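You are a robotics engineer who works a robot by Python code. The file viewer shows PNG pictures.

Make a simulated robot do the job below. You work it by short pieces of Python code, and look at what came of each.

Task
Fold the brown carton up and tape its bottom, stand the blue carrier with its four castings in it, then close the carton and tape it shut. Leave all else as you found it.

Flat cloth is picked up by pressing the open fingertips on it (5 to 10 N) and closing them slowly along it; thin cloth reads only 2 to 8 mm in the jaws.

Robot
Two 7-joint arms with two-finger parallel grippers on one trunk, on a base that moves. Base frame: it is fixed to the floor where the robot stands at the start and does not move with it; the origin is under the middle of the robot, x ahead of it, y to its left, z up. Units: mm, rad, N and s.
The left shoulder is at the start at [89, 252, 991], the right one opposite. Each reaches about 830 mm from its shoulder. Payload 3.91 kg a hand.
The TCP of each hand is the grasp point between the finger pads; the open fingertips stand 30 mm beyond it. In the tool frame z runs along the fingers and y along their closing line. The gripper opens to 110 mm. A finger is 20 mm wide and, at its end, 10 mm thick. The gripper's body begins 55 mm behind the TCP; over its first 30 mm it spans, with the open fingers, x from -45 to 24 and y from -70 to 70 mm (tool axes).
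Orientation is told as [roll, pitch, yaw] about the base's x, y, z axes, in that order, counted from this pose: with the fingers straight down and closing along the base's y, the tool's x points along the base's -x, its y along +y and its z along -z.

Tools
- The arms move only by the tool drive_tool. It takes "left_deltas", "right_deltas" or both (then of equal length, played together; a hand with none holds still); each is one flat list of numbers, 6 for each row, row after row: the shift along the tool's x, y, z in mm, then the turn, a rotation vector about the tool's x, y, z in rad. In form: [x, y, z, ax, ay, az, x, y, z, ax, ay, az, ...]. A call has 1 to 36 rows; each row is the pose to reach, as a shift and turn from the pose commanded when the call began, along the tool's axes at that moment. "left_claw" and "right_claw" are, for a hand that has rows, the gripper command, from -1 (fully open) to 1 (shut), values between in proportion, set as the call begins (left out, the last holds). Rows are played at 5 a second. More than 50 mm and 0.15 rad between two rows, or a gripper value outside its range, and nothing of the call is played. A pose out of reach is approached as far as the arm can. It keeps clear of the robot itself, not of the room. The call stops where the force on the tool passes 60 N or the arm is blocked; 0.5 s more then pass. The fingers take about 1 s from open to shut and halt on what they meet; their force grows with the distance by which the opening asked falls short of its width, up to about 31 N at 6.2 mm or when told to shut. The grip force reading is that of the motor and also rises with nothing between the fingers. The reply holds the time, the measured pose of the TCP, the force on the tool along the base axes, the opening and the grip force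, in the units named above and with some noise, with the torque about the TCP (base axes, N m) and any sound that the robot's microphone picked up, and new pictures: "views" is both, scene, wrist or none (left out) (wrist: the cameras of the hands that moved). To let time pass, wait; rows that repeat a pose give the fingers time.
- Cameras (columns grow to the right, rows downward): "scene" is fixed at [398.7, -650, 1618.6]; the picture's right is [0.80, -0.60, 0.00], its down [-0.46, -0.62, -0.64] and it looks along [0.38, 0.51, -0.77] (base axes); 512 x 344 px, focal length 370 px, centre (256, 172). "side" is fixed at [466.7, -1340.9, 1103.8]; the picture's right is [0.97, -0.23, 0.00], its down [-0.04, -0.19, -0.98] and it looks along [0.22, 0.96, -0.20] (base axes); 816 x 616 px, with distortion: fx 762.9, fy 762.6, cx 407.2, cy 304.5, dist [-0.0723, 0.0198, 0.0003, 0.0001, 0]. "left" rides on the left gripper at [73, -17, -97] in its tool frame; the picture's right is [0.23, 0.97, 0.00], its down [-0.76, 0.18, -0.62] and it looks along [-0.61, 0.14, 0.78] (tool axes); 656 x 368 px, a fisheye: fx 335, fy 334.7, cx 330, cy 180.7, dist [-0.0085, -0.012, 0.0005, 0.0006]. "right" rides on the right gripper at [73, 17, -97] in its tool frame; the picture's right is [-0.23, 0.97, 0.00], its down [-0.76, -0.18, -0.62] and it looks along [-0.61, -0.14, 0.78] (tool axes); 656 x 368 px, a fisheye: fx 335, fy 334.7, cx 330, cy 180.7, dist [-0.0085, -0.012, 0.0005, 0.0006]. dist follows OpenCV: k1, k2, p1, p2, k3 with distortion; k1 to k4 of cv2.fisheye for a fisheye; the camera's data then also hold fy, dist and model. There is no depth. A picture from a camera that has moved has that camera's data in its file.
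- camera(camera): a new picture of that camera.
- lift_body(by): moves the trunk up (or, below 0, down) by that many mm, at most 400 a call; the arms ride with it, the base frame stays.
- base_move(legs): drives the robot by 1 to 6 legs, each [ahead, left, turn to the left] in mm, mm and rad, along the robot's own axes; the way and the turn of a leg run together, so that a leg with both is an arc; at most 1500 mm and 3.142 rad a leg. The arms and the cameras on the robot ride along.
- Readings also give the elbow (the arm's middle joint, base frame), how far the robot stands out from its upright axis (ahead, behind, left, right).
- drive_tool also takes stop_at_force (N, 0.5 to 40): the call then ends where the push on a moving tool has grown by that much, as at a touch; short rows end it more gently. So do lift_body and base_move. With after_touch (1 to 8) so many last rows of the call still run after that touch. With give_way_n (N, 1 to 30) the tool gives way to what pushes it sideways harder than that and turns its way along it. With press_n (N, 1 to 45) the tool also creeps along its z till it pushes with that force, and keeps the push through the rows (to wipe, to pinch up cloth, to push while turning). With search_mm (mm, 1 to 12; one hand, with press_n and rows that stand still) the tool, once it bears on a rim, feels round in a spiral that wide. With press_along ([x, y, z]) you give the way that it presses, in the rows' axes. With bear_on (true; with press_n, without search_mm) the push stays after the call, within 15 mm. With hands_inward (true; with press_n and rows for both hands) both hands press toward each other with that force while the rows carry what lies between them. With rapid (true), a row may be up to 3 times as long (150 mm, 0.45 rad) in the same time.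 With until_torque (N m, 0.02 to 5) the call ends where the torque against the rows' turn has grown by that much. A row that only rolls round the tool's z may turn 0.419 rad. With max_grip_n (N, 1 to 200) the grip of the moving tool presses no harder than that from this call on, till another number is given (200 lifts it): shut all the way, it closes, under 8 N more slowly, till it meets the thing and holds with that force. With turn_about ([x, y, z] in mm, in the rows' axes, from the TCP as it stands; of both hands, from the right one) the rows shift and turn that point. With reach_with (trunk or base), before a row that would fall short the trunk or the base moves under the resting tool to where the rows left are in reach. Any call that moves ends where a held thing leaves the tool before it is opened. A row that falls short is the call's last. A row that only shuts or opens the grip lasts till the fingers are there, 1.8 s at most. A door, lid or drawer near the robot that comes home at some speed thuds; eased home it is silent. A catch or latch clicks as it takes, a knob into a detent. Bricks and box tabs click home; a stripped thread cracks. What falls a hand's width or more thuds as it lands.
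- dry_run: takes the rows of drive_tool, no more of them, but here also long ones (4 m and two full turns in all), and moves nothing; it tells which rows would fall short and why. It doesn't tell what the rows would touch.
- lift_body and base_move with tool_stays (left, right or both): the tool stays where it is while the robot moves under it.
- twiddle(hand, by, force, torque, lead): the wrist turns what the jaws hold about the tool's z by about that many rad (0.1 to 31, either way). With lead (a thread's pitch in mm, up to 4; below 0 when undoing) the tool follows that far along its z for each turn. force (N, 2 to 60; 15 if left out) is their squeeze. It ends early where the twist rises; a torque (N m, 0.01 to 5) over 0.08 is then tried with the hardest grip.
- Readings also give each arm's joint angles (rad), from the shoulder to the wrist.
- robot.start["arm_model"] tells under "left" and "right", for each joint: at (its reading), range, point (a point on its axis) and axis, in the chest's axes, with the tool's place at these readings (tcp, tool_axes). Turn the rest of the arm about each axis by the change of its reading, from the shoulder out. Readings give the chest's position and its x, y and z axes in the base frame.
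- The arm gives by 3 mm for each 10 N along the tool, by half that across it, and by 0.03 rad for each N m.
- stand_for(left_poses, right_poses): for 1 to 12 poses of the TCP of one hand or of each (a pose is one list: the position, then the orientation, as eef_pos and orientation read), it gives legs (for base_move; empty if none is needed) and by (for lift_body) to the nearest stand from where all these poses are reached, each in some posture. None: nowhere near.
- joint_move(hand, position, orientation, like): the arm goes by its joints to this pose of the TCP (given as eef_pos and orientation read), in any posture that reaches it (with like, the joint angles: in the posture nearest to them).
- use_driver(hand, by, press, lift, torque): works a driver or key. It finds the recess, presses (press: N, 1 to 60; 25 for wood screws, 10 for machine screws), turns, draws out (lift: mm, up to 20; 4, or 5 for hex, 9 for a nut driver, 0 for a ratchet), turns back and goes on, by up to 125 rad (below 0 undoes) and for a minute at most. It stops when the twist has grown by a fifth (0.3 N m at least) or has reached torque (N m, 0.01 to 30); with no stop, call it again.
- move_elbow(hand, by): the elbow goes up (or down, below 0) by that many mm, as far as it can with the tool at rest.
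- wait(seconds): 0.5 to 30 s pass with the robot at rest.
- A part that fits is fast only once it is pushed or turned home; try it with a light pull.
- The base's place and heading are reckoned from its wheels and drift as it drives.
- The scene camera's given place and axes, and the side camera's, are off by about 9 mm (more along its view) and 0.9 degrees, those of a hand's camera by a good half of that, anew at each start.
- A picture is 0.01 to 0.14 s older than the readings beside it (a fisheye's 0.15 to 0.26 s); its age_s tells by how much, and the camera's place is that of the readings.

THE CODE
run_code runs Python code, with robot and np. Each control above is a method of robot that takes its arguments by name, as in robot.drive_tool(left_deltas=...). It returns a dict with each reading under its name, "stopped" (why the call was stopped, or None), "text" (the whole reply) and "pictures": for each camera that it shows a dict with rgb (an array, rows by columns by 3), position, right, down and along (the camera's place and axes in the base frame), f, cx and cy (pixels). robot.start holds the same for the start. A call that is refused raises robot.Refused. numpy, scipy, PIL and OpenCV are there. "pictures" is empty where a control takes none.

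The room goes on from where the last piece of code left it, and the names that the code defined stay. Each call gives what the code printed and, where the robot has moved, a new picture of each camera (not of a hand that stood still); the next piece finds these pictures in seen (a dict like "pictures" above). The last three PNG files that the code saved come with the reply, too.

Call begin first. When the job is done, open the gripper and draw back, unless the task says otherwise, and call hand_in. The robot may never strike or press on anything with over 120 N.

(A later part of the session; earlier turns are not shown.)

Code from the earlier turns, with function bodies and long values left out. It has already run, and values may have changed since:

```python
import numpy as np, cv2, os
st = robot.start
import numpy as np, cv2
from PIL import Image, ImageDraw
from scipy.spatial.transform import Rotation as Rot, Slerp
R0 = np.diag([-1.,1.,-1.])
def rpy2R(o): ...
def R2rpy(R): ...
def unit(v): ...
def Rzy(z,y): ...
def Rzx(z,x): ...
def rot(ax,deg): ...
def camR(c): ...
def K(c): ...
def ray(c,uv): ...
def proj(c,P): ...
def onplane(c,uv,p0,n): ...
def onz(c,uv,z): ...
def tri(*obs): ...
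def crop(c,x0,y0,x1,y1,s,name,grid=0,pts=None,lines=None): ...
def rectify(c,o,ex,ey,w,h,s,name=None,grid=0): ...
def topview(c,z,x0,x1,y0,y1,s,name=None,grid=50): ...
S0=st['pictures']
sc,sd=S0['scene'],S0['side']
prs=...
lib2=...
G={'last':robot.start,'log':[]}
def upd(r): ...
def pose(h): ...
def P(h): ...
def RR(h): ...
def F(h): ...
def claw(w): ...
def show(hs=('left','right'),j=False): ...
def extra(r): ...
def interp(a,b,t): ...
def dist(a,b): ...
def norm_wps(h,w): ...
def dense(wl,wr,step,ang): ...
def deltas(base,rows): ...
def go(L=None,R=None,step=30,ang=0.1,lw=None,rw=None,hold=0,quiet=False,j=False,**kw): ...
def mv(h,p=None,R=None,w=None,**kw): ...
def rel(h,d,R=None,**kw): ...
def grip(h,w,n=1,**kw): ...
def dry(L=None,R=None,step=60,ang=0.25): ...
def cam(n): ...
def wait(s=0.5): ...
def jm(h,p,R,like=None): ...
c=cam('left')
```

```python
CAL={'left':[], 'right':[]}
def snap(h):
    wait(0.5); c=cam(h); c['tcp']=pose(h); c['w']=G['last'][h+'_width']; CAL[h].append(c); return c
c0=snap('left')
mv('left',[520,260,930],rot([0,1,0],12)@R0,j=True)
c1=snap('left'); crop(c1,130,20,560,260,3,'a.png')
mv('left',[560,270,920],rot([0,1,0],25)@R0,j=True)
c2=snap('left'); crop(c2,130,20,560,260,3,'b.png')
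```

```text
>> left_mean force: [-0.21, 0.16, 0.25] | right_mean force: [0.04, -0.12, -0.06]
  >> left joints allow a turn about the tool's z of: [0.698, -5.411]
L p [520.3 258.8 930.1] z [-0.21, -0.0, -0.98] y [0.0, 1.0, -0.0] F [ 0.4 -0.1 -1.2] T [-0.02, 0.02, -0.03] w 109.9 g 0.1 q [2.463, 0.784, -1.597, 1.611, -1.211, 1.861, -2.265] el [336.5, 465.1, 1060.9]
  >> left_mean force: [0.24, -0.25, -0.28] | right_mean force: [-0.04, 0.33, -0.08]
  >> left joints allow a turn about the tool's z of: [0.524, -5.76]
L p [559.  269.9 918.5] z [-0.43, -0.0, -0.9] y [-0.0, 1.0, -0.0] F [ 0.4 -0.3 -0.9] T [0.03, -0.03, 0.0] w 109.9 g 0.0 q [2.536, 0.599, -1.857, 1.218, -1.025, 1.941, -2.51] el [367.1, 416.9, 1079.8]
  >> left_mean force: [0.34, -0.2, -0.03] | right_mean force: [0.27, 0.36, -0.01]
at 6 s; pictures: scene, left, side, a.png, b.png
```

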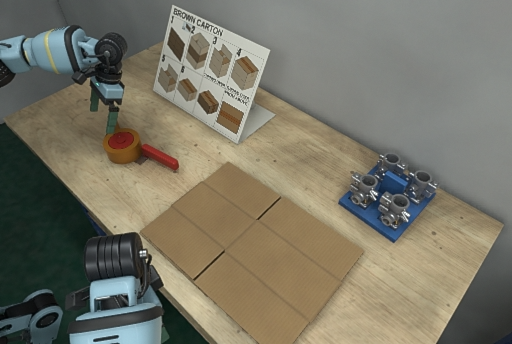

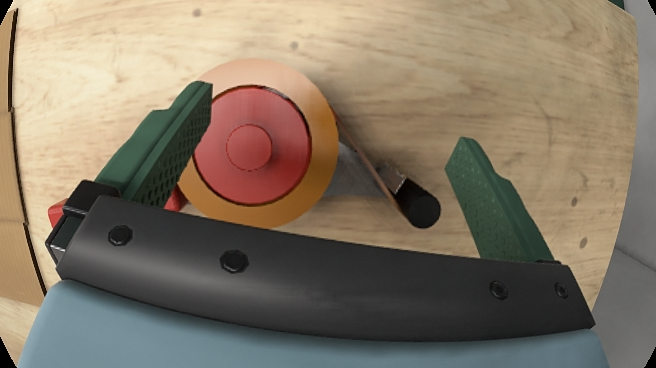

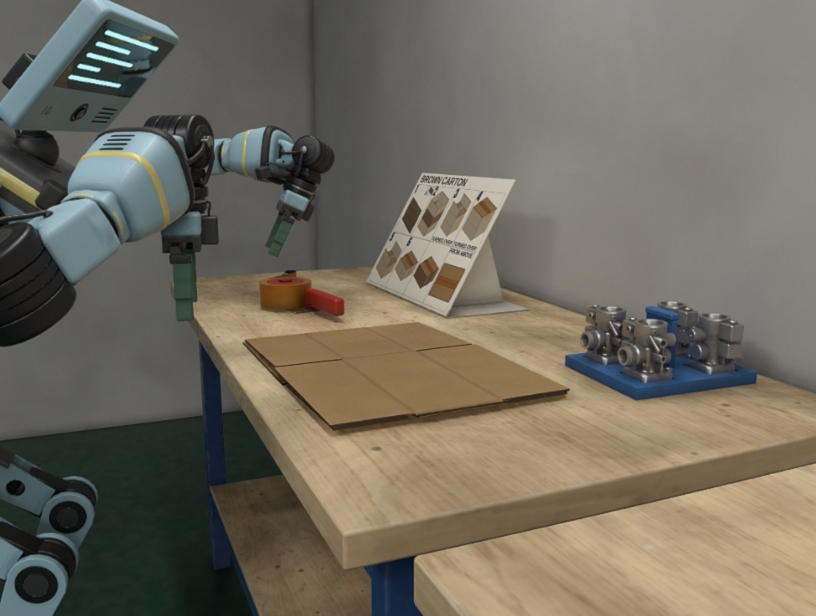

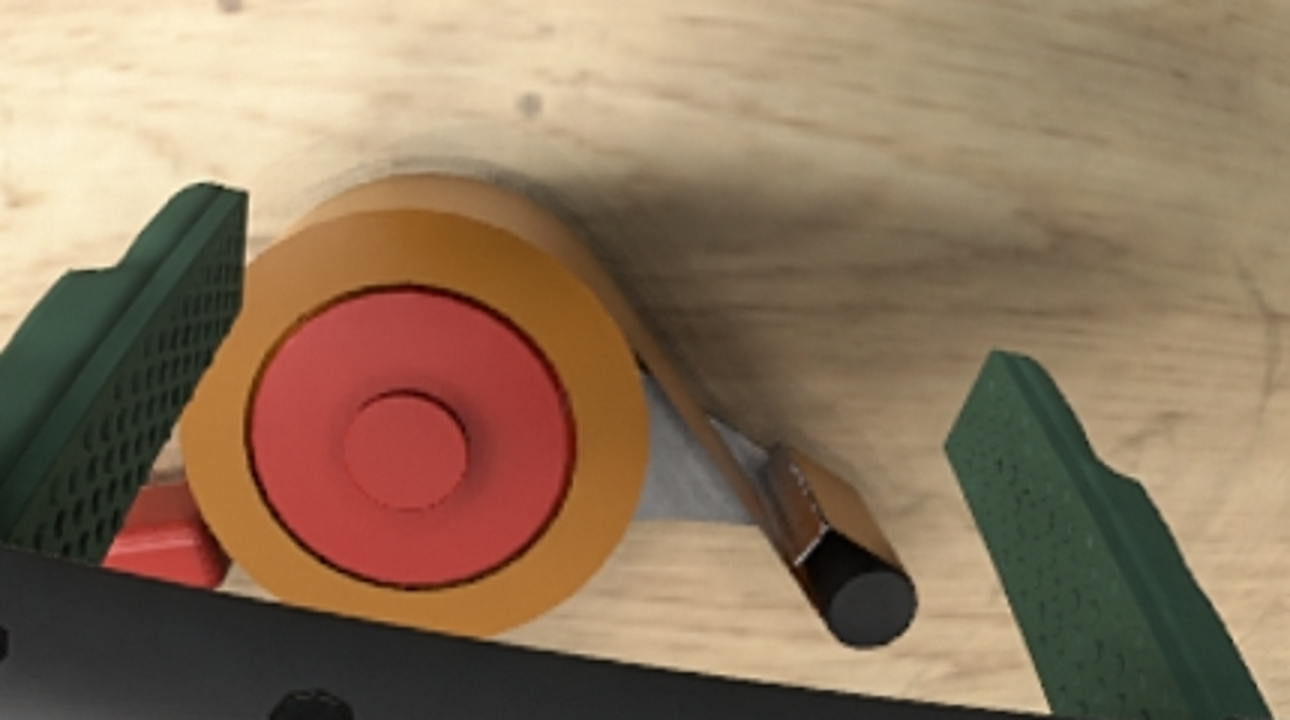

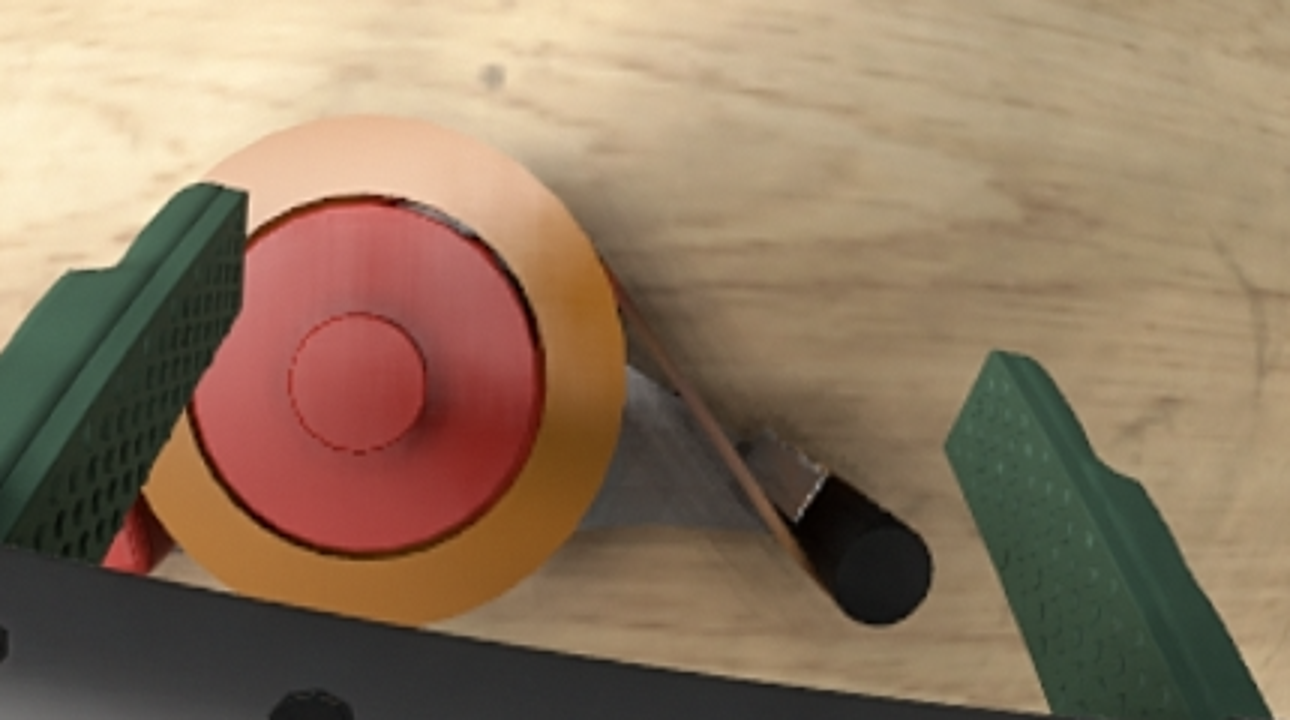

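```python
lib3=r'''
def extra(r):
    out=[]
    for ln in r['text'].split('\n'):
        k=ln.split(':')[0]
        if (k in robot.start and k!='stopped') or 'mean force' in k or 'joints allow' in k: continue
        if ln.strip(): out.append(ln)
    return ' | '.join(out)
def MF(r,h): return np.array(r.get(h+'_mean force',r[h+'_contact_force']))
'''
open('lib2.py','a').write(lib3); exec(lib3)
mv('left',[560,270,1000],rot([0,1,0],10)@R0)
c=snap('left')
Rs=rot([0,0,1],5)@rot([0,1,0],-42)@R0
mv('left',[640,230,1000],Rs,j=True)
c=snap('left'); sheet1=c
print(c['position'],c['along'])
pL,_=tri((sc,(154,90.5)),(sd,(366.5,281))); pR,_=tri((sc,(237,143.5)),(sd,(446,316))); tL,_=tri((sc,(172.5,5)),(sd,(422,172.5))); tR,_=tri((sc,(270,50)),(sd,(515,180)))
print(pL,pR,tL,tR)
ex=unit(tR-tL); ey=unit(pL-tL); print(np.linalg.norm(tR-tL),np.linalg.norm(pL-tL))
rectify(c,tL-20*ex-20*ey,ex,ey,460,350,3,'a.png')
```

```text
L p [ 559.5  271.5 1000.8] z [-0.17, -0.0, -0.98] y [-0.0, 1.0, 0.0] F [0.  1.1 0.1] T [0.0, 0.04, 0.01] w 109.9 g 0.2
L p [641.2 226.6 999.8] z [0.66, 0.06, -0.75] y [-0.09, 1.0, 0.0] F [-0.2 -0.1  0. ] T [-0.04, 0.0, 0.02] w 109.9 g 0.0 q [2.665, 0.752, -1.754, 1.768, -1.868, 1.316, -1.993] el [326.4, 457.0, 1106.9]
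[ 522.7  200.8 1024.4] [ 1.   0.2 -0.2]
[758.2 403.7 800.8] [845.6  23.4 792.4] [ 901.9  443.1 1049.2] [ 993.    58.3 1044.7]
395.51602717932366 289.6581938402373
at 10 s; pictures: scene, left, side, a.png
```

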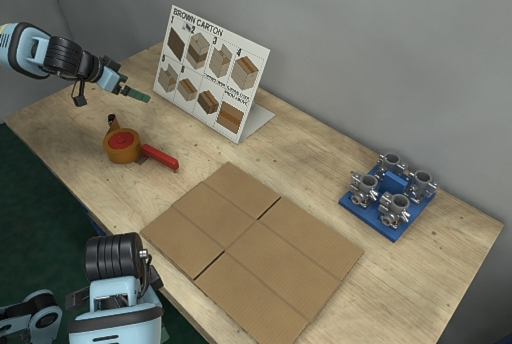

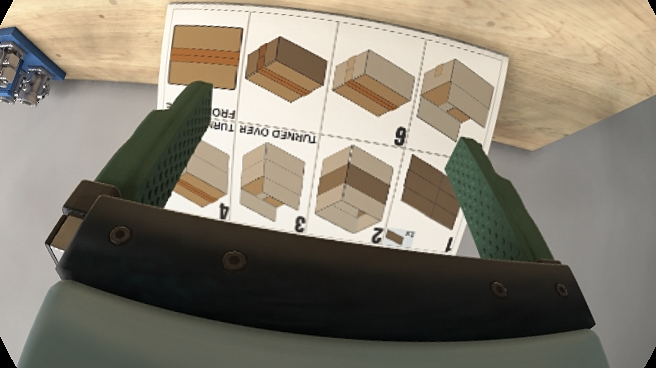

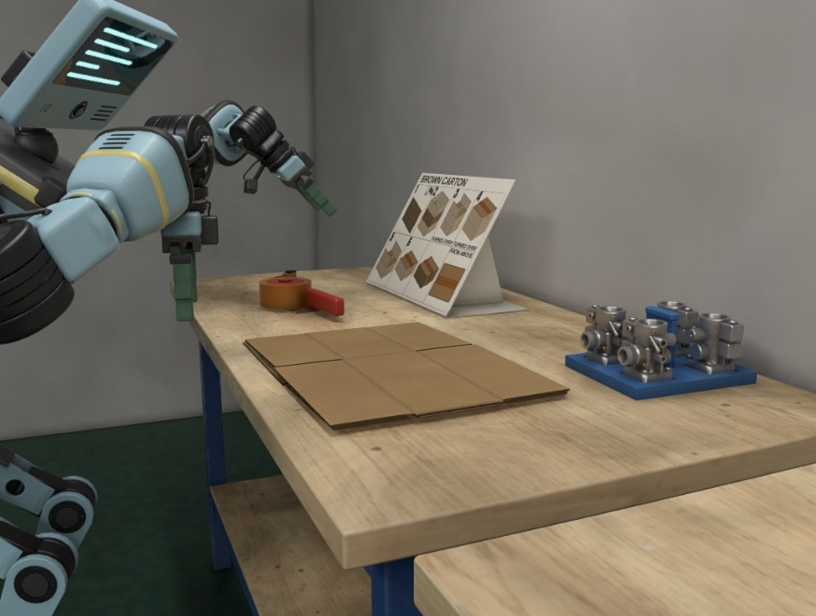

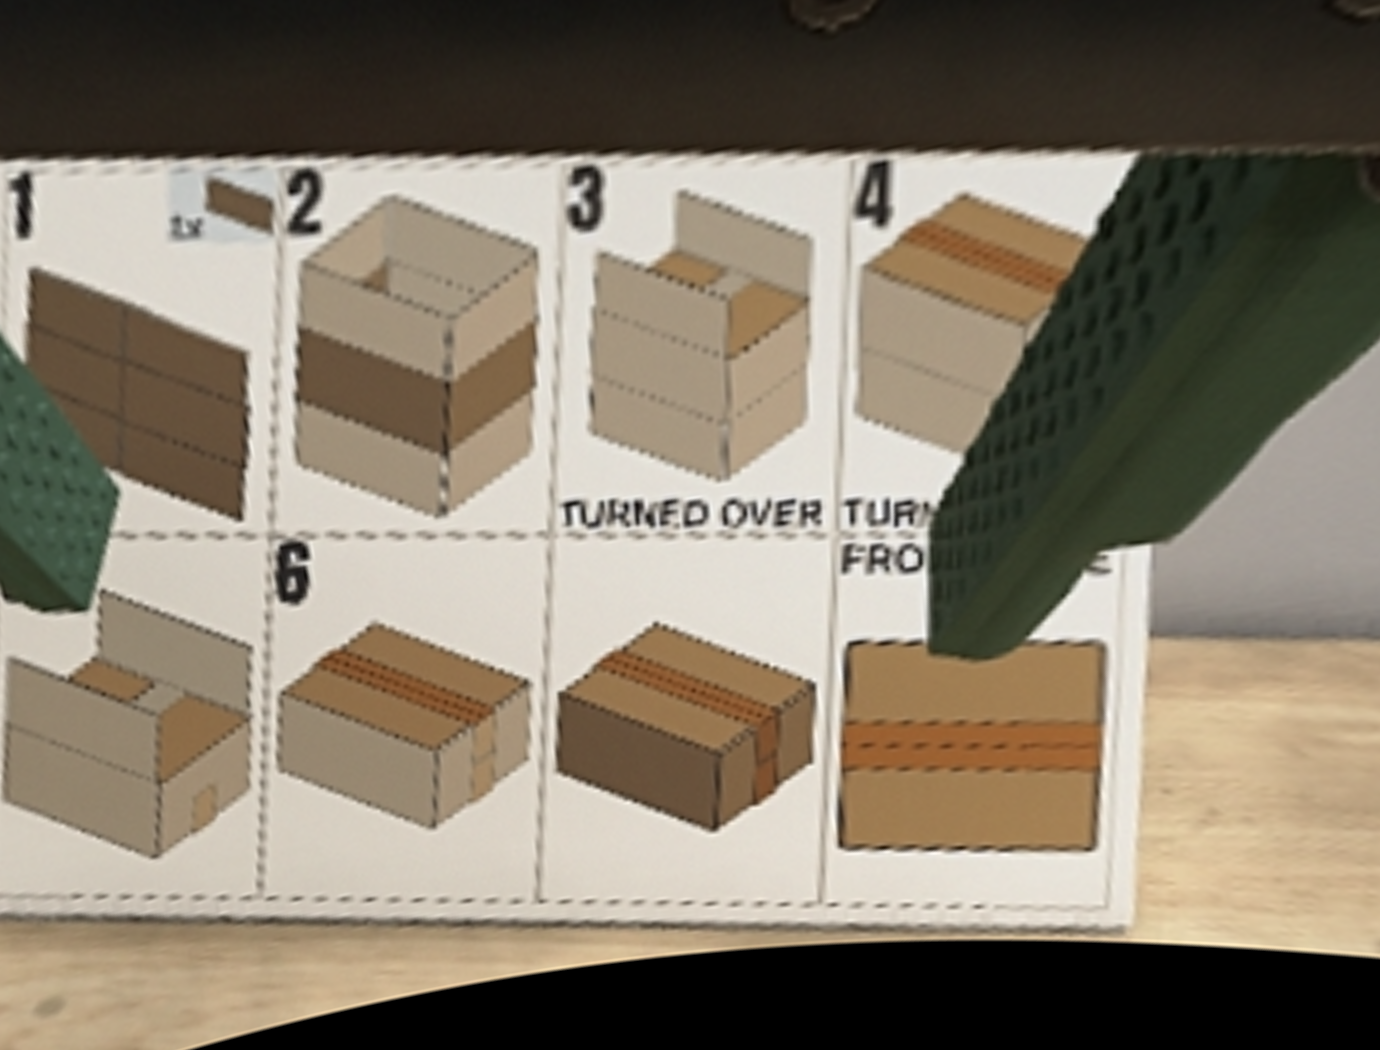

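```python
def Rt(yaw=0,pitch=0,roll=0): return rot([0,0,1],yaw)@rot([0,1,0],pitch)@rot([1,0,0],roll)@R0
poses=[([560,230,1000],Rt(0,0,0)),([560,330,960],Rt(0,25,0)),([590,335,915],Rt(0,25,-5)),([600,420,900],Rt(-30,15,-25)),([520,400,980],Rt(-50,10,0)),([520,120,980],Rt(-20,10,0)),([560,60,950],Rt(20,10,0)),([620,120,1000],Rt(-40,10,0)),([500,150,1020],Rt(0,5,15))]
for p,R in poses:
    r=robot.dry_run(left_deltas=deltas(pose('left'),[(np.array(p,float),R)]))
    if 'every row' not in r['text']: print('skip',p,r['text'][:200]); continue
    mv('left',p,R,quiet=True); snap('left')
mv('left',[450,250,1020],Rt(0,0,0),j=True)
print(len(CAL['left']))
def sheet(cs,name,cols=3,s=0.7):
    ims=[cv2.resize(np.asarray(c['rgb']).astype(np.uint8),None,fx=s,fy=s,interpolation=cv2.INTER_AREA) for c in cs]
    while len(ims)%cols: ims.append(ims[0]*0)
    Image.fromarray(np.vstack([np.hstack(ims[i:i+cols]) for i in range(0,len(ims),cols)])).save(name)
sheet(CAL['left'][5:],'a.png')
```

```text
skip [600, 420, 900] left hand would fall short: row 1 (row 1: joint 6, 7 at its end (1 is at the shoulder); short by 58.0 mm and 0.349 rad; another posture of the arm reaches the last pose; with reach_with the robot look
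skip [520, 400, 980] left hand would fall short: row 1 (row 1: joint 6, 7 at its end (1 is at the shoulder); short by 67.0 mm and 0.541 rad; another posture of the arm reaches the last pose; with reach_with the robot look
skip [620, 120, 1000] left hand would fall short: row 1 (row 1: joint 6, 7 at its end (1 is at the shoulder); short by 8.0 mm and 0.07 rad; another posture of the arm reaches the last pose; with reach_with the robot looks 
L p [ 448.2  248.3 1020. ] z [0.01, 0.0, -1.0] y [0.0, 1.0, 0.0] F [-0.9  1.   0. ] T [-0.01, 0.02, -0.03] w 109.9 g 0.0 q [2.805, 0.899, -1.649, 1.911, -1.086, 1.81, -2.084] el [281.0, 493.2, 1125.1]
11
at 24 s; pictures: scene, left, side, a.png
```

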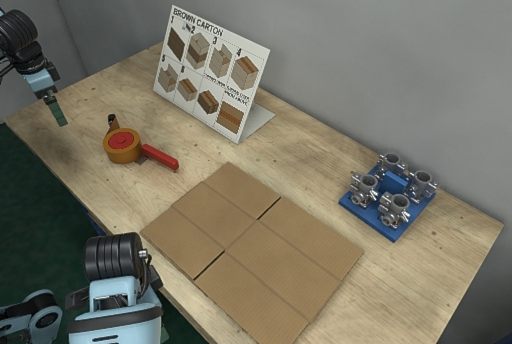

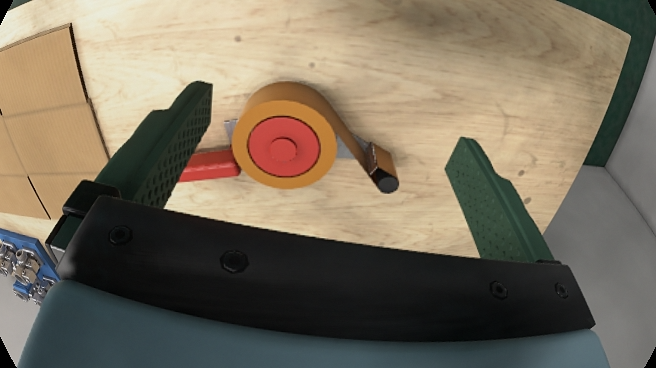

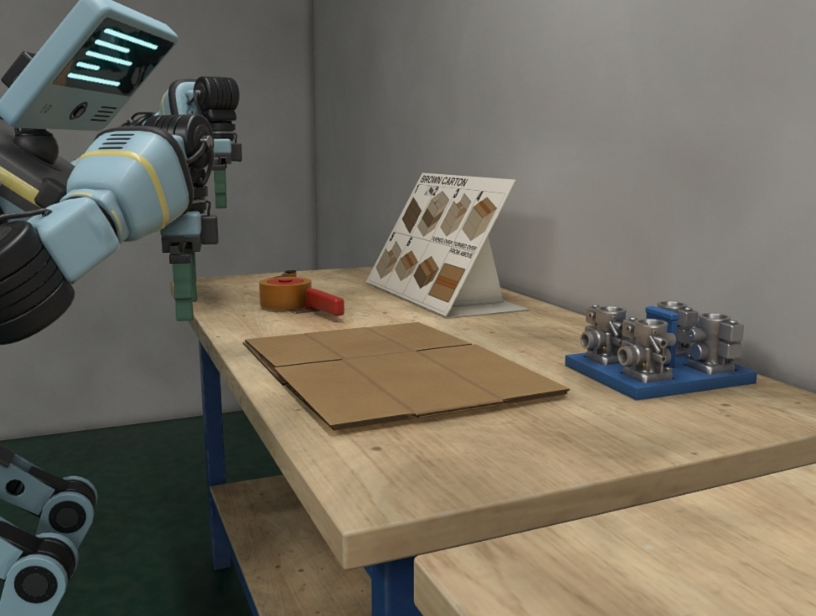

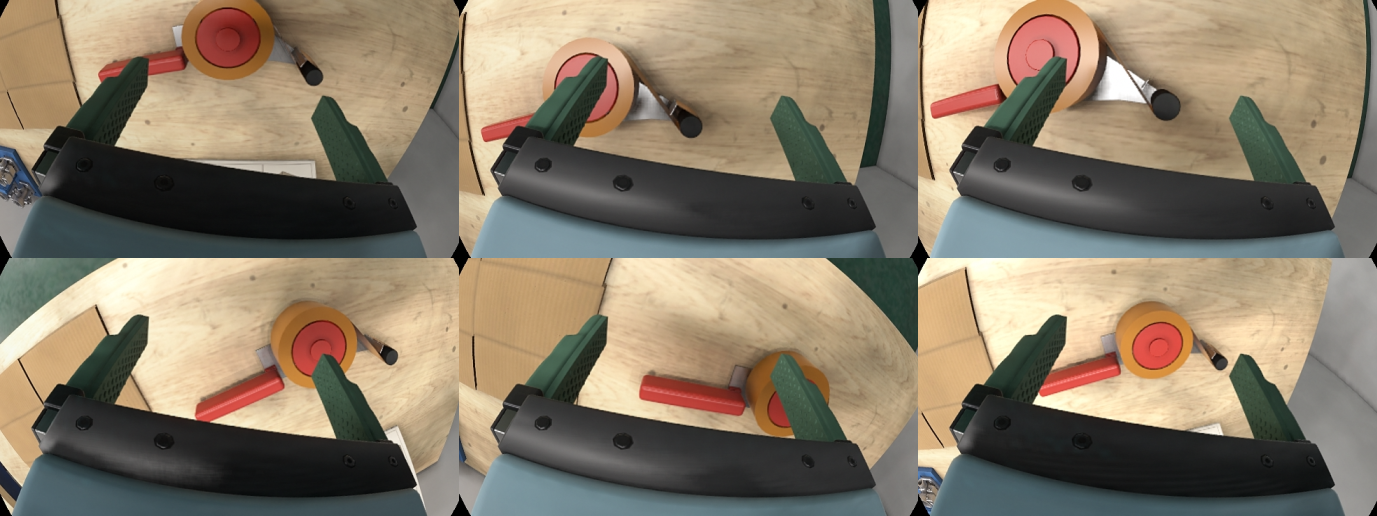

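```python
mv('left',[400,380,1020],Rt(10,0,0),quiet=True)
mv('right',[450,-250,1020],Rt(0,0,0),j=True); snap('right')
poses=[([520,-60,1000],Rt(20,10,0)),([560,30,960],Rt(35,10,0)),([600,0,1000],Rt(20,15,-15)),([640,-80,960],Rt(0,0,0)),([700,-200,980],Rt(0,-10,0)),([660,-350,1000],Rt(0,-15,0)),([620,-560,980],Rt(-25,0,0)),([520,-480,960],Rt(-15,15,10)),([500,-300,1000],Rt(0,15,0))]
for p,R in poses:
    r=robot.dry_run(right_deltas=deltas(pose('right'),[(np.array(p,float),R)]))
    if 'every row' not in r['text']: print('skip',p,r['text'][:200]); continue
    mv('right',p,R,quiet=True); snap('right')
sheet(CAL['right'],'a.png')
mv('right',[560,10,900],Rt(20,0,0),w=0,j=True)
```

```text
R p [ 446.7 -250.7 1018.1] z [-0.01, 0.0, -1.0] y [0.0, 1.0, 0.0] F [ 0.6 -0.2  1.3] T [0.0, -0.01, -0.02] w 110.0 g 0.1 q [2.489, 0.876, -1.243, 1.908, 1.965, -2.011, 1.154] el [311.8, -491.7, 1068.5]
skip [600, 0, 1000] right hand would fall short: row 1 (row 1: the arm would meet the robot's body; short by 44.0 mm and 0.244 rad; no clear posture reaches the last pose from here; it does with the base 100.0 mm ahead a
R p [560.2  11.4 900.2] z [-0.0, 0.0, -1.0] y [-0.34, 0.94, 0.0] F [-0.7 -0.4 -0.1] T [0.02, -0.01, 0.05] w 0.0 g 23.3 q [2.428, 0.115, -1.639, 1.288, 1.806, -1.599, 0.817] el [412.0, -261.5, 1075.1]
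at 47 s; pictures: scene, right, left, side, a.png
```

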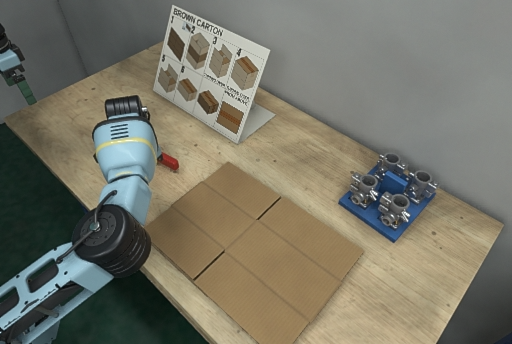

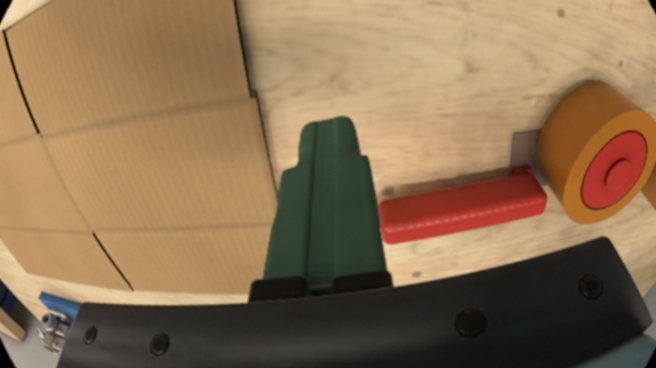

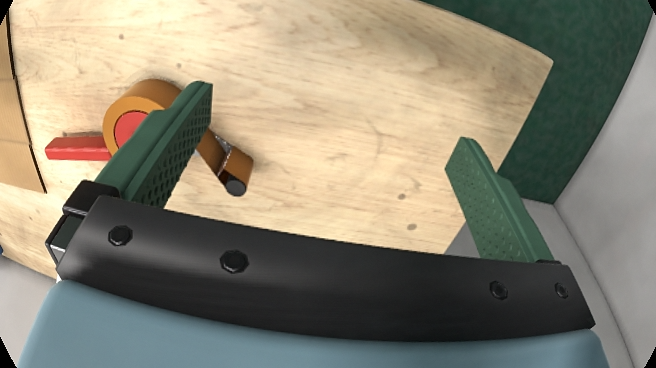

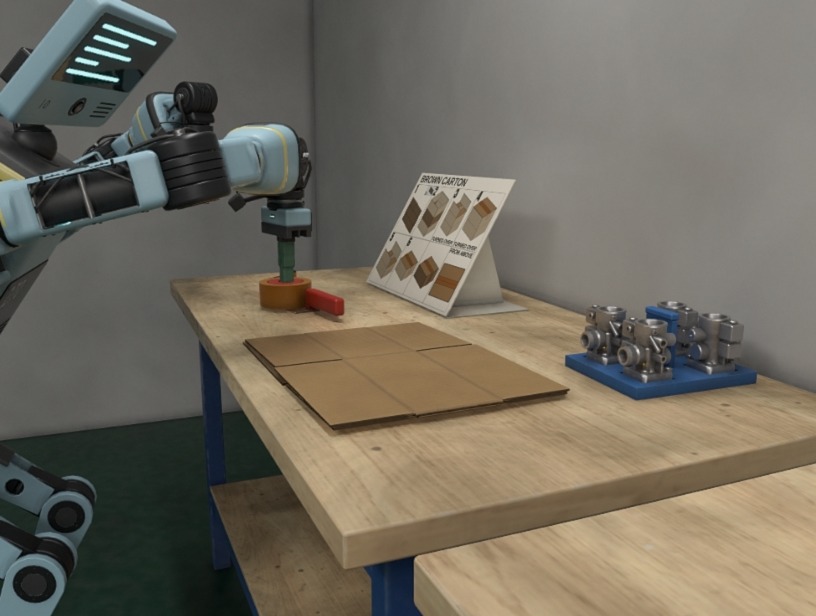

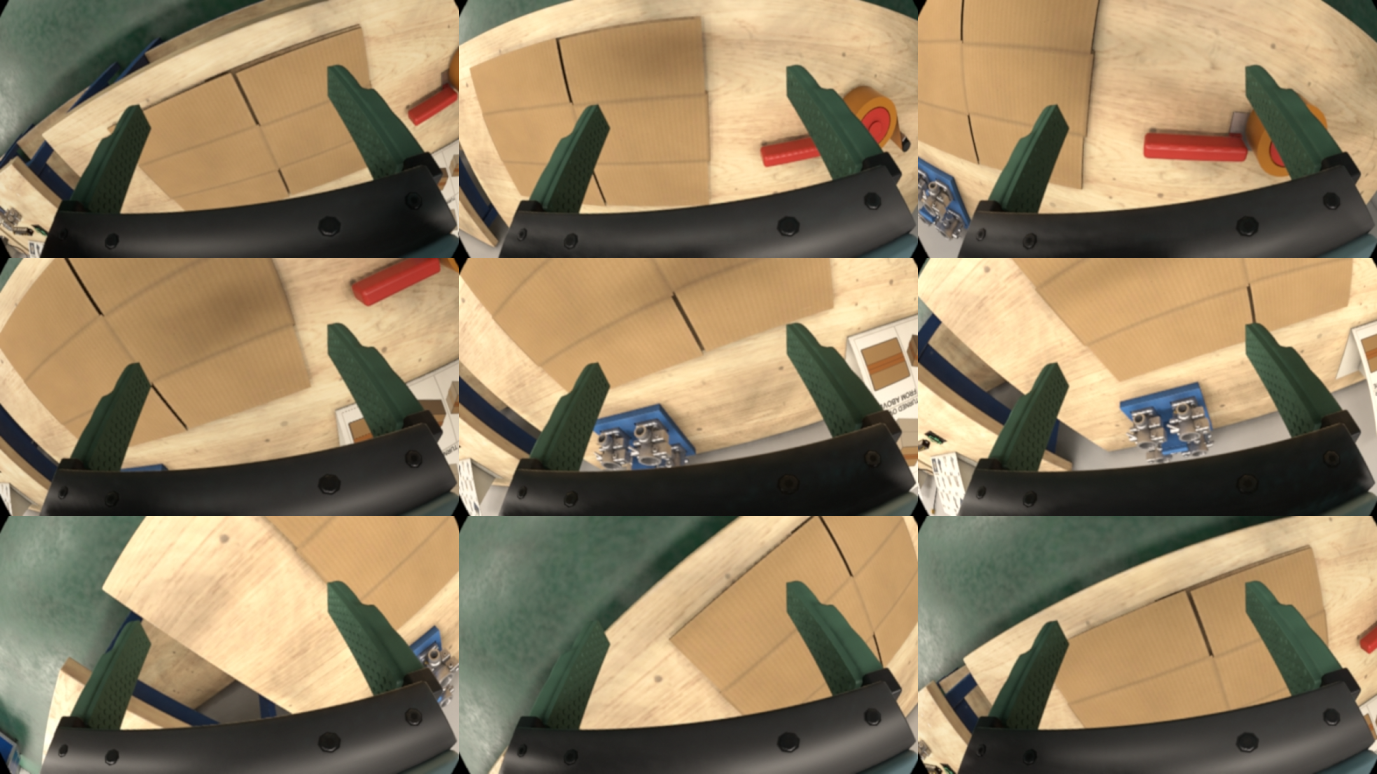

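```python
mv('right',[535,10,845],Rt(20,0,0),quiet=True)
r=rel('right',[0,0,-45],step=2,stop_at_force=3)
r=wait(1); print(P('right'),MF(r,'right'))
rel('right',[0,0,100],quiet=True)
mv('right',[450,-350,980],Rt(0,0,0),w=110)
```

```text
>> stopped in row 19 (right hand): the force on the tool changed by as much as was asked; the commanded pose now lies on the row's line, as far along as the tool got
R p [534.2   8.3 809.7] z [0.01, -0.0, -1.0] y [-0.34, 0.94, -0.01] F [0.  0.  1.4] T [0.0, -0.01, -0.01] w 0.0 g 23.9
[534.1   8.3 809.7] [ 0.3 -0.2  0.3]
R p [ 449.8 -352.3  979.1] z [0.0, 0.01, -1.0] y [0.0, 1.0, 0.01] F [ 0.3  1.  -0.1] T [-0.03, 0.02, 0.0] w 109.7 g 0.1
at 58 s; pictures: scene, right, side
```

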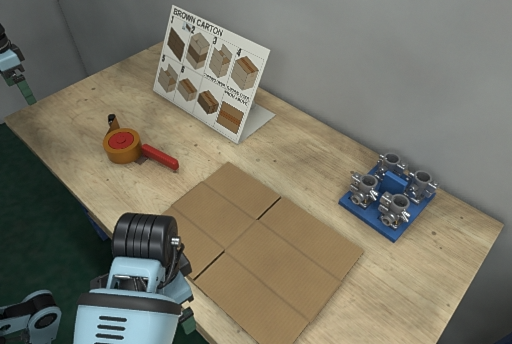

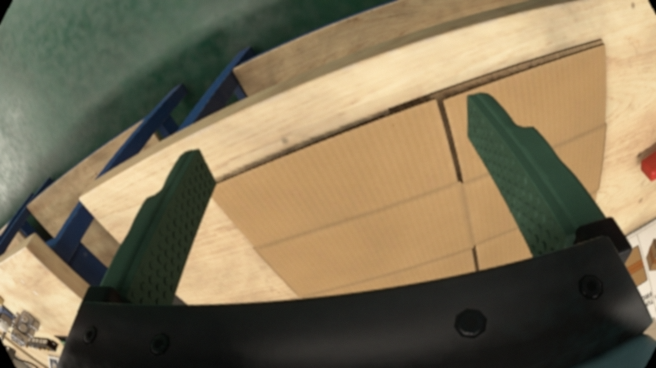

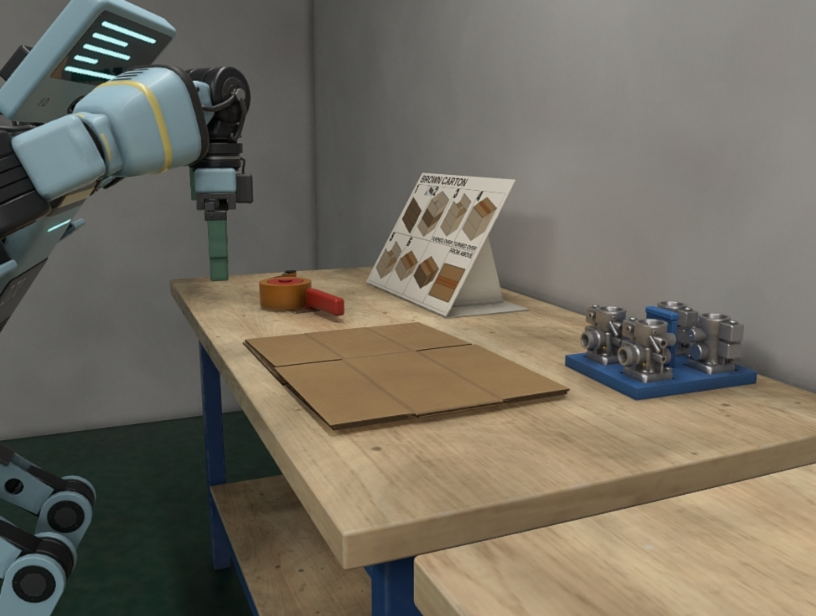

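```python
lib4=r'''
from scipy.optimize import least_squares
ZT=779.5
CORR={k:np.zeros(6) for k in ('left','right','scene','side')}
W2B=[0.,0.,0.]   # world(table) -> reported base frame: x,y,yaw
def fix(c,n,v=None):
    v=CORR[n] if v is None else v
    d=dict(c); raw=c.get('raw',(np.array(c['position'],float),camR(c))); d['raw']=raw; d['name']=n
    U,_,Vt=np.linalg.svd(raw[1]); R=U@Vt
    p=raw[0]+R@v[:3]; R=R@Rot.from_rotvec(v[3:6]).as_matrix()
    if n in ('scene','side'):
        Rz=rot([0,0,1],np.degrees(W2B[2])); p=Rz@p+np.array([W2B[0],W2B[1],0]); R=Rz@R
    d['position']=p; d['right'],d['down'],d['along']=R[:,0],R[:,1],R[:,2]
    return d
def rays_cam(c,uv):
    uv=np.array(uv,float).reshape(-1,2); m=c.get('model')
    if m=='fisheye':
        x=(uv[:,0]-c['cx'])/c['f']; y=(uv[:,1]-c['cy'])/c['fy']; td=np.hypot(x,y)+1e-9; t=td.copy(); k=c['dist']
        for i in range(15): t=td/(1+k[0]*t**2+k[1]*t**4+k[2]*t**6+k[3]*t**8)
        d=np.stack([np.sin(t)*x/td,np.sin(t)*y/td,np.cos(t)],1)
    elif m=='radial':
        p=cv2.undistortPoints(uv.reshape(-1,1,2),K(c),np.array(c['dist']))[:,0]; d=np.c_[p,np.ones(len(p))]
    else: d=np.stack([(uv[:,0]-c['cx'])/c['f'],(uv[:,1]-c['cy'])/c['f'],np.ones(len(uv))],1)
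    return d/np.linalg.norm(d,axis=1,keepdims=True)
X0,X1,Y0,Y1=280,1240,-780,700
def planeimg(c,excl=()):
    X,Y=np.meshgrid(np.arange(X0,X1)*1.,np.arange(Y0,Y1)*1.,indexing='ij')
    Pn=np.stack([X.ravel(),Y.ravel(),np.full(X.size,ZT)],1)
    if c.get('model')=='radial':
        q=(Pn-c['position'])@camR(c); x=q[:,0]/q[:,2]; y=q[:,1]/q[:,2]; r2=x*x+y*y; k=c['dist']; s=1+k[0]*r2+k[1]*r2*r2
        q=np.stack([c['cx']+c['f']*(x*s+2*k[2]*x*y+k[3]*(r2+2*x*x)),c['cy']+c['fy']*(y*s+k[2]*(r2+2*y*y)+2*k[3]*x*y)],1)
    else: q=proj(c,Pn)
    q=q.astype(np.float32); u=q[:,0].reshape(X.shape); v=q[:,1].reshape(X.shape)
    rgb=np.asarray(c['rgb']).astype(np.uint8); f=rgb.astype(float)
    good=((f[...,0]>f[...,2]*1.08)&(f[...,0]>f[...,1]*0.99)&(f[...,0]<f[...,1]*1.35)&(f[...,0]>50)).astype(np.uint8)
    good=cv2.morphologyEx(good,cv2.MORPH_CLOSE,np.ones((7,7),np.uint8)); good=cv2.erode(good,np.ones((7,7),np.uint8))
    good[:3]=0; good[-3:]=0; good[:,:3]=0; good[:,-3:]=0
    for poly in excl:
        h=cv2.convexHull(proj(c,poly).astype(np.float32)).astype(np.int32); cv2.fillConvexPoly(good,h,0)
    g=cv2.remap(np.log(f.mean(2)+5).astype(np.float32),u,v,cv2.INTER_CUBIC)
    m=cv2.remap(good,u,v,cv2.INTER_NEAREST)
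    D=np.linalg.norm(Pn-c['position'],axis=1).reshape(X.shape)
    res=D/c['f']*np.sqrt(D/(c['position'][2]-ZT))
    return g,m,res
def hp(g,m,s):
    m=m.astype(np.float32); B=lambda a,s:cv2.GaussianBlur(a,(0,0),s)
    return (B(g*m,s)/(B(m,s)+1e-4)-B(g*m,s*4)/(B(m,s*4)+1e-4))*m
def match(A,B,srch,ps=24,stride=30,thr=0.6,maxres=4.5):
    (ga,ma,ra),(gb,mb,rb)=A,B
    ok=cv2.erode(((ma>0)&(mb>0)&(ra<maxres)&(rb<maxres)).astype(np.uint8),np.ones((2*ps+1,2*ps+1),np.uint8))
    out=[]
    if not ok.any(): return out
    s=max(1.0,0.7*np.median(np.maximum(ra,rb)[ok>0])); a=hp(ga,ma,s); b=hp(gb,mb,s); e=ps+srch
    for i in range(e,a.shape[0]-e,stride):
        for j in range(e,a.shape[1]-e,stride):
            if not ok[i,j]: continue
            r=cv2.matchTemplate(b[i-e:i+e+1,j-e:j+e+1],a[i-ps:i+ps+1,j-ps:j+ps+1],cv2.TM_CCOEFF_NORMED)
            k=np.unravel_index(np.argmax(r),r.shape)
            if r[k]<thr or min(k)==0 or max(k)==2*srch: continue
            sp=lambda l,c,h:0.5*(l-h)/(l-2*c+h-1e-9)
            di=k[0]-srch+sp(r[k[0]-1,k[1]],r[k],r[k[0]+1,k[1]]); dj=k[1]-srch+sp(r[k[0],k[1]-1],r[k],r[k[0],k[1]+1])
            out.append((X0+i,Y0+j,X0+i+di,Y0+j+dj,max(ra[i,j],rb[i,j]),r[k]))
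    return out
def prism(xy,z0,z1): return np.array([[x,y,z] for x,y in xy for z in (z0,z1)],float)
'''
open('lib4.py','w').write(lib4); exec(lib4)
EX=[prism([(445,-65),(795,0),(900,-480),(545,-565)],780,800),prism([(490,150),(490,250),(560,345),(590,345),(670,40),(620,25)],780,845),
    np.array([[740,430,780],[830,10,780],[1050,45,780],[960,460,780],[890,465,1060],[1000,45,1060]],float),prism([(915,-300),(940,-505),(1180,-480),(1150,-270)],780,890)]
views=[('left',c) for c in CAL['left'] if c is not sheet1]+[('right',c) for c in CAL['right']]+[('scene',S0['scene']),('side',S0['side'])]
import time
def calib_round(srch,names,thr=0.6):
    cs=[fix(c,n) for n,c in views]; ims=[planeimg(c,EX) for c in cs]; M=[]
    for i in range(len(cs)):
        for j in range(i+1,len(cs)):
            if views[i][0] not in names or views[j][0] not in names: continue
            m=np.array(match(ims[i],ims[j],srch,thr=thr,maxres=7 if 'side' in (views[i][0],views[j][0]) else 4.5,ps=36 if views[j][0] in('side','scene') else 24))
            if len(m)<3: continue
            z=np.full(len(m),ZT)
            M.append((i,j,rays_cam(cs[i],proj(cs[i],np.c_[m[:,0:2],z])),rays_cam(cs[j],proj(cs[j],np.c_[m[:,2:4],z])),m[:,4]))
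    def resid(x,split=False):
        V={n:x[6*k:6*k+6]*[1,1,1,.01,.01,.01] for k,n in enumerate(names)}
        cc=[fix(c,n,V.get(n)) for n,c in views]; out=[]
        for i,j,a,b,w in M:
            q=[]
            for c,d in ((cc[i],a),(cc[j],b)):
                d=d@camR(c).T; q.append(c['position'][:2]+d[:,:2]*((ZT-c['position'][2])/d[:,2:3]))
            out.append((q[0]-q[1])/np.maximum(w,1.0)[:,None])
        if split: return out
        return np.r_[np.concatenate(out).ravel(),x/np.tile([8,8,8,1.5,1.5,1.5],len(names))]
    x0=np.concatenate([CORR[n]/[1,1,1,.01,.01,.01] for n in names])
    s=least_squares(resid,x0,loss='soft_l1',f_scale=1.0); s=least_squares(resid,s.x,loss='cauchy',f_scale=1.0)
    for k,n in enumerate(names): CORR[n]=s.x[6*k:6*k+6]*[1,1,1,.01,.01,.01]
    o=resid(s.x,True); st={}
    for (i,j,*_),r in zip(M,o): st.setdefault((views[i][0],views[j][0]),[]).append(np.linalg.norm(r,axis=1))
    for k,v in st.items(): v=np.concatenate(v); print(k,len(v),'median',round(float(np.median(v)),2),'inl',round(float((v<2).mean()),2))
    for n in names: print(n,CORR[n][:3],np.round(np.degrees(CORR[n][3:]),2).tolist())
t=time.time(); calib_round(20,['left','right']); print(time.time()-t)
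```

```text
('left', 'left') 1457 median 0.84 inl 0.99
('left', 'right') 165 median 0.92 inl 0.95
('right', 'right') 400 median 0.77 inl 0.96
left [-4.8  3.7  3. ] [0.36, 0.15, 0.12]
right [-0.6 -5.4 13.8] [0.26, -0.22, -0.18]
92.84843897819519
at 58 s; pictures: none, as the robot has not moved
```

```python
# coarse start for the fixed cameras from hand-picked knots and carton points
cl=[fix(c,'left') for c in CAL['left']]; cr=[fix(c,'right') for c in CAL['right']]
ims=[topview(c,ZT,350,1000,-600,300,0.8,None,50) for c in (cr[1],cr[4],fix(S0['scene'],'scene'),fix(S0['side'],'side'))]
Image.fromarray(np.vstack([np.hstack([np.array(i) for i in ims[:2]]),np.hstack([np.array(i) for i in ims[2:]])])).save('a.png')
def fingers(h,tp,w):
    p,R=tp; L=[]
    for s in (1,-1):
        q=[p+R@np.array(v) for v in ([-10,s*w/2,-20],[-10,s*w/2,30],[10,s*w/2,30],[10,s*w/2,-20])]
        L+=[(q[0],q[1]),(q[1],q[2]),(q[2],q[3])]
    return L
crop(cl[0],100,40,560,280,1.5,'t1.png',lines=fingers('left',cl[0]['tcp'],110)); crop(cr[0],100,40,560,280,1.5,'t2.png',lines=fingers('right',cr[0]['tcp'],110))
Image.fromarray(np.hstack([np.array(Image.open('t1.png')),np.array(Image.open('t2.png'))])).save('b.png'); os.remove('t1.png'); os.remove('t2.png')
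```

```text
at 58 s; pictures: a.png, b.png
```

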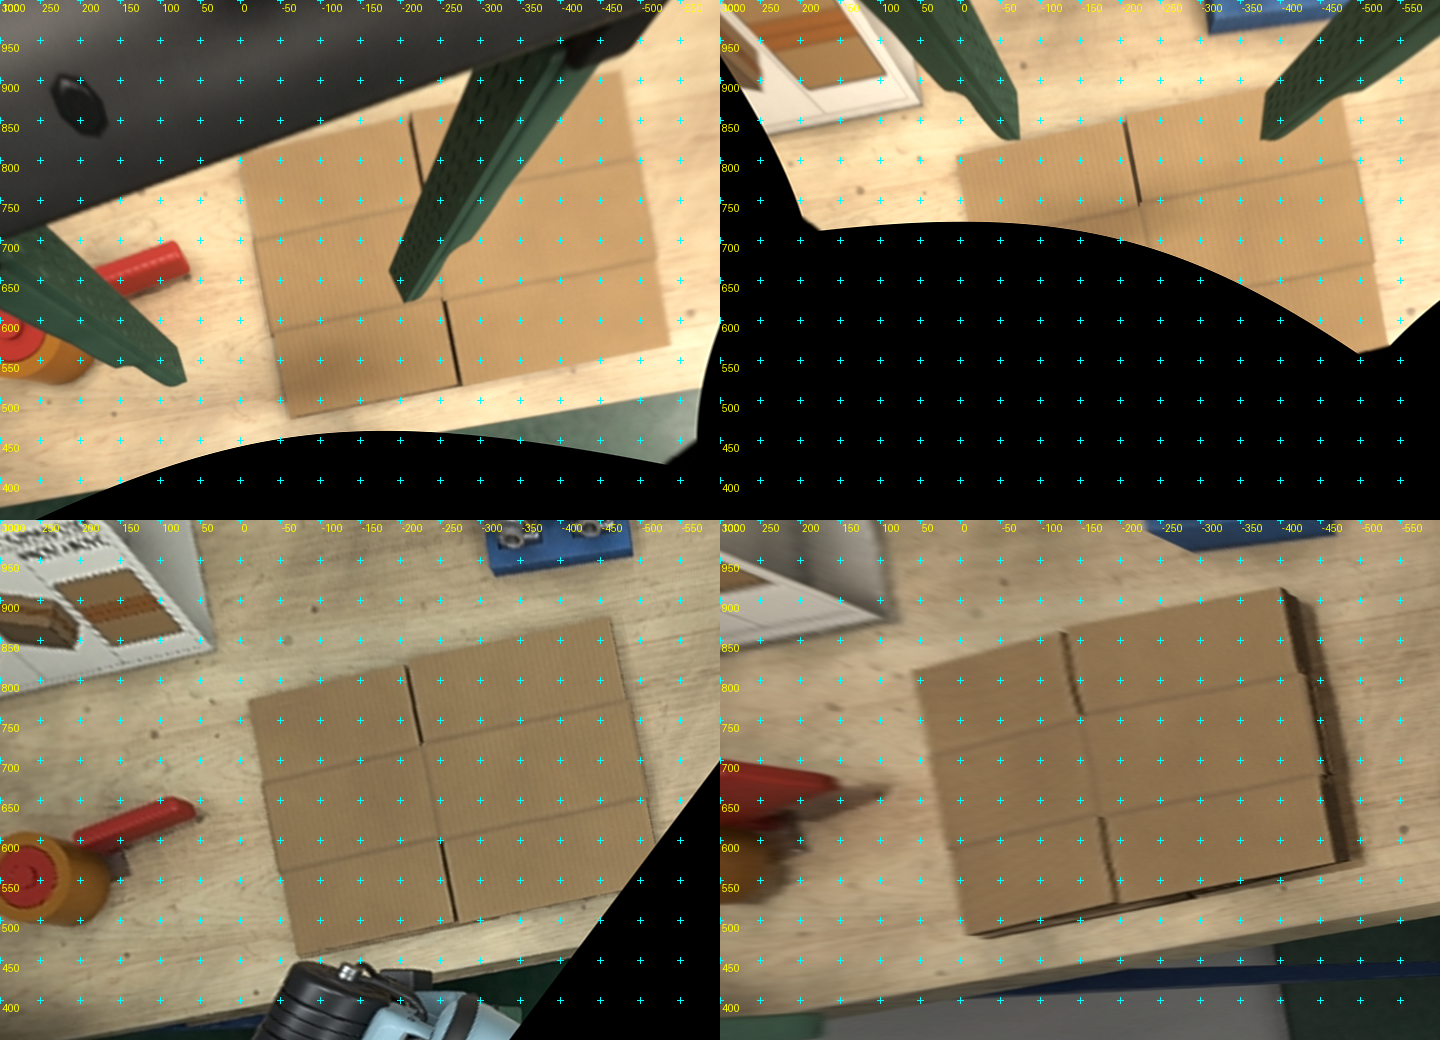

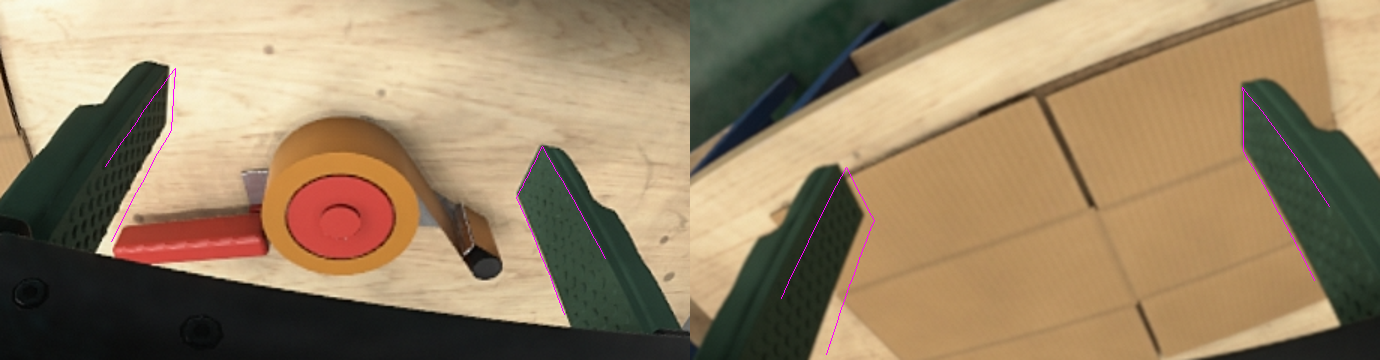

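```python
HI=[(c,planeimg(c,EX)) for c in cl+cr if c['rgb'] is not sheet1['rgb']]
def fit_fixed(n,craw,srch,thr=0.5,ps=36,extraP=None,refs=None,maxres=8):
    c=fix(craw,n); im=planeimg(c,EX); Pw=[]; uv=[]
    for ch,ih in (refs or HI):
        m=np.array(match(ih,im,srch,thr=thr,maxres=maxres,ps=ps))
        if len(m)==0: continue
        z=np.full(len(m),ZT); Pw.append(np.c_[m[:,:2],z]); uv.append(proj(c,np.c_[m[:,2:4],z]))
    Pw=np.concatenate(Pw); uv=np.concatenate(uv)
    def res(x):
        cc=fix(craw,n,x*[1,1,1,.01,.01,.01]); r=[(proj(cc,Pw)-uv).ravel(),x/[9,9,12,1.6,1.6,1.6]]
        if extraP: r.append(3*(proj(cc,[p for p,_ in extraP])-[u for _,u in extraP]).ravel())
        return np.concatenate(r)
    s=least_squares(res,CORR[n]/[1,1,1,.01,.01,.01],loss='soft_l1'); s=least_squares(res,s.x,loss='cauchy',f_scale=0.7)
    CORR[n]=s.x*[1,1,1,.01,.01,.01]; e=np.linalg.norm(proj(fix(craw,n),Pw)-uv,axis=1)
    print(n,len(e),'median px',np.median(e).round(2),'inl',(e<1.2).mean().round(2),CORR[n][:3],np.round(np.degrees(CORR[n][3:]),2).tolist())
fit_fixed('scene',S0['scene'],30); fit_fixed('scene',S0['scene'],6)
sc=fix(S0['scene'],'scene')
tabl={'sheetfoot':((275.5,114),(528,308.5)),'knot':((274,160.5),(491,331.5)),'knot2':((195,145),(384,312)),'knot3':((237.5,331),(297.5,409)),'knot4':((433.5,233),(725,404.5))}
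other=[v for k,v in prs.items() if k not in tabl]+[((172.5,5),(422,172.5)),((270,50),(515,180)),((154,90.5),(366.5,281))]
def res(x):
    cc=fix(S0['side'],'side',x*[1,1,1,.01,.01,.01]); r=[x/[9,9,12,1.6,1.6,1.6]]
    for a,b in tabl.values(): r.append(proj(cc,onz(sc,a,ZT))[0]-b)
    for a,b in other: r.append(proj(cc,tri((sc,a),(cc,b))[0])[0]-b)
    return np.concatenate(r)
s=least_squares(res,np.zeros(6),loss='soft_l1'); CORR['side']=s.x*[1,1,1,.01,.01,.01]; print(s.x,res(s.x))
fit_fixed('side',S0['side'],10,thr=0.55,ps=45,maxres=6)
sd=fix(S0['side'],'side')
for k,(a,b) in prs.items(): print(k,*tri((sc,a),(sd,b)))
```

```text
scene 227 median px 0.31 inl 0.97 [ 7.6  3.4 11.2] [1.24, 0.28, 0.24]
scene 281 median px 0.31 inl 0.98 [5.7 3.2 9.9] [1.25, 0.38, 0.19]
[-5.7 -3.4 -7.8 -0.8  0.5 -0.2] [-0.6 -0.4 -0.7 -0.5  0.3 -0.1  1.   0.5 -0.2 -0.2 -0.5 -0.2 -0.1 -0.   0.3 -0.3  0.2 -0.  -0.1  0.   0.8 -0.2  0.2 -0.  -0.5  0.2 -0.7  0.3 -0.3  0.2  0.3
 -0.1 -0.7  0.2 -0.1  0.1  0.2 -0.  -0.2  0.1  0.  -0.   0.1 -0. ]
side 101 median px 0.84 inl 0.68 [-22.7 -11.4  12.5] [-1.21, 1.48, -0.59]
NL [487.3 -54.6 771.5] [6.5 6.5]
FL [810.   10.  770.8] [4.4 4.4]
slotN_out [ 523.2 -263.5  785.7] [3.3 3.3]
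slotN_in [ 624.8 -240.9  784.1] [3.4 3.4]
slotF_in [ 744.8 -218.1  783.8] [3.7 3.7]
slotF_out [ 844.8 -197.7  783.2] [3.7 3.7]
FR [ 893.  -455.1  790.3] [0.8 0.8]
FRh [ 790.8 -477.9  791.2] [0. 0.]
NRh [ 671.4 -501.6  791. ] [1.9 1.9]
sheetR [880.4  61.1 766. ] [4.6 4.6]
sheetfoot [1071.1   99.7  764.7] [3. 3.]
knot [926.6 -69.2 766.2] [3.2 3.2]
knot2 [773.3 143.3 759.6] [6.2 6.2]
hub [583.3 254.  813.3] [7.8 7.8]
at 58 s; pictures: none, as the robot has not moved
```

```python
CORR['side']=s.x*[1,1,1,.01,.01,.01]
sd=fix(S0['side'],'side')
for k,(a,b) in prs.items(): print(k,*tri((sc,a),(sd,b)))
def hcat(names,out):
    ims=[np.array(Image.open(n).convert('RGB')) for n in names]; H=max(i.shape[0] for i in ims)
    Image.fromarray(np.hstack([np.pad(i,((0,H-i.shape[0]),(0,4),(0,0))) for i in ims])).save(out)
    for n in names: os.remove(n)
L=fingers('left',pose('left'),110)+fingers('right',pose('right'),110)
crop(fix(seen['side'],'side'),180,200,270,300,4,'t1.png',lines=L); crop(fix(seen['scene'],'scene'),0,50,70,130,5,'t2.png',lines=L); crop(fix(seen['scene'],'scene'),150,270,230,344,5,'t3.png',lines=L)
hcat(['t1.png','t2.png','t3.png'],'a.png')
# dispenser: which heights make the top faces coincide
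for i in (2,6,7): print(i,cl[i]['position'])
ims=[np.array(topview(cl[i],ZT+55,490,640,170,400,3,None,10)) for i in (2,6,7,5)]
Image.fromarray(np.vstack([np.hstack(ims[:2]),np.hstack(ims[2:])])).save('b.png')
```

```text
NL [479.1 -65.2 786. ] [0.3 0.3]
FL [798.   -2.4 786.2] [0.1 0.1]
slotN_out [ 517.4 -267.7  794.5] [1.2 1.2]
slotN_in [ 618.7 -245.5  793.3] [0.3 0.3]
slotF_in [ 738.  -222.9  793.2] [0.9 0.9]
slotF_out [ 837.1 -202.8  792.6] [1.3 1.3]
FR [ 891.2 -455.6  792.8] [0.5 0.5]
FRh [ 789.2 -478.3  793.4] [0.5 0.5]
NRh [ 669.8 -501.8  792.9] [0.8 0.8]
sheetR [866.4  46.9 782.5] [0.3 0.3]
sheetfoot [1053.5   84.4  781.4] [0.7 0.7]
knot [915.3 -78.  778.9] [0.1 0.1]
knot2 [759.  124.8 778.8] [0.4 0.4]
hub [570.2 227.4 836. ] [0.3 0.3]
2 [ 539.   250.  1035.3]
6 [ 538.4  310.7 1072.7]
7 [ 569.6  321.  1030.8]
at 58 s; pictures: a.png, b.png
```

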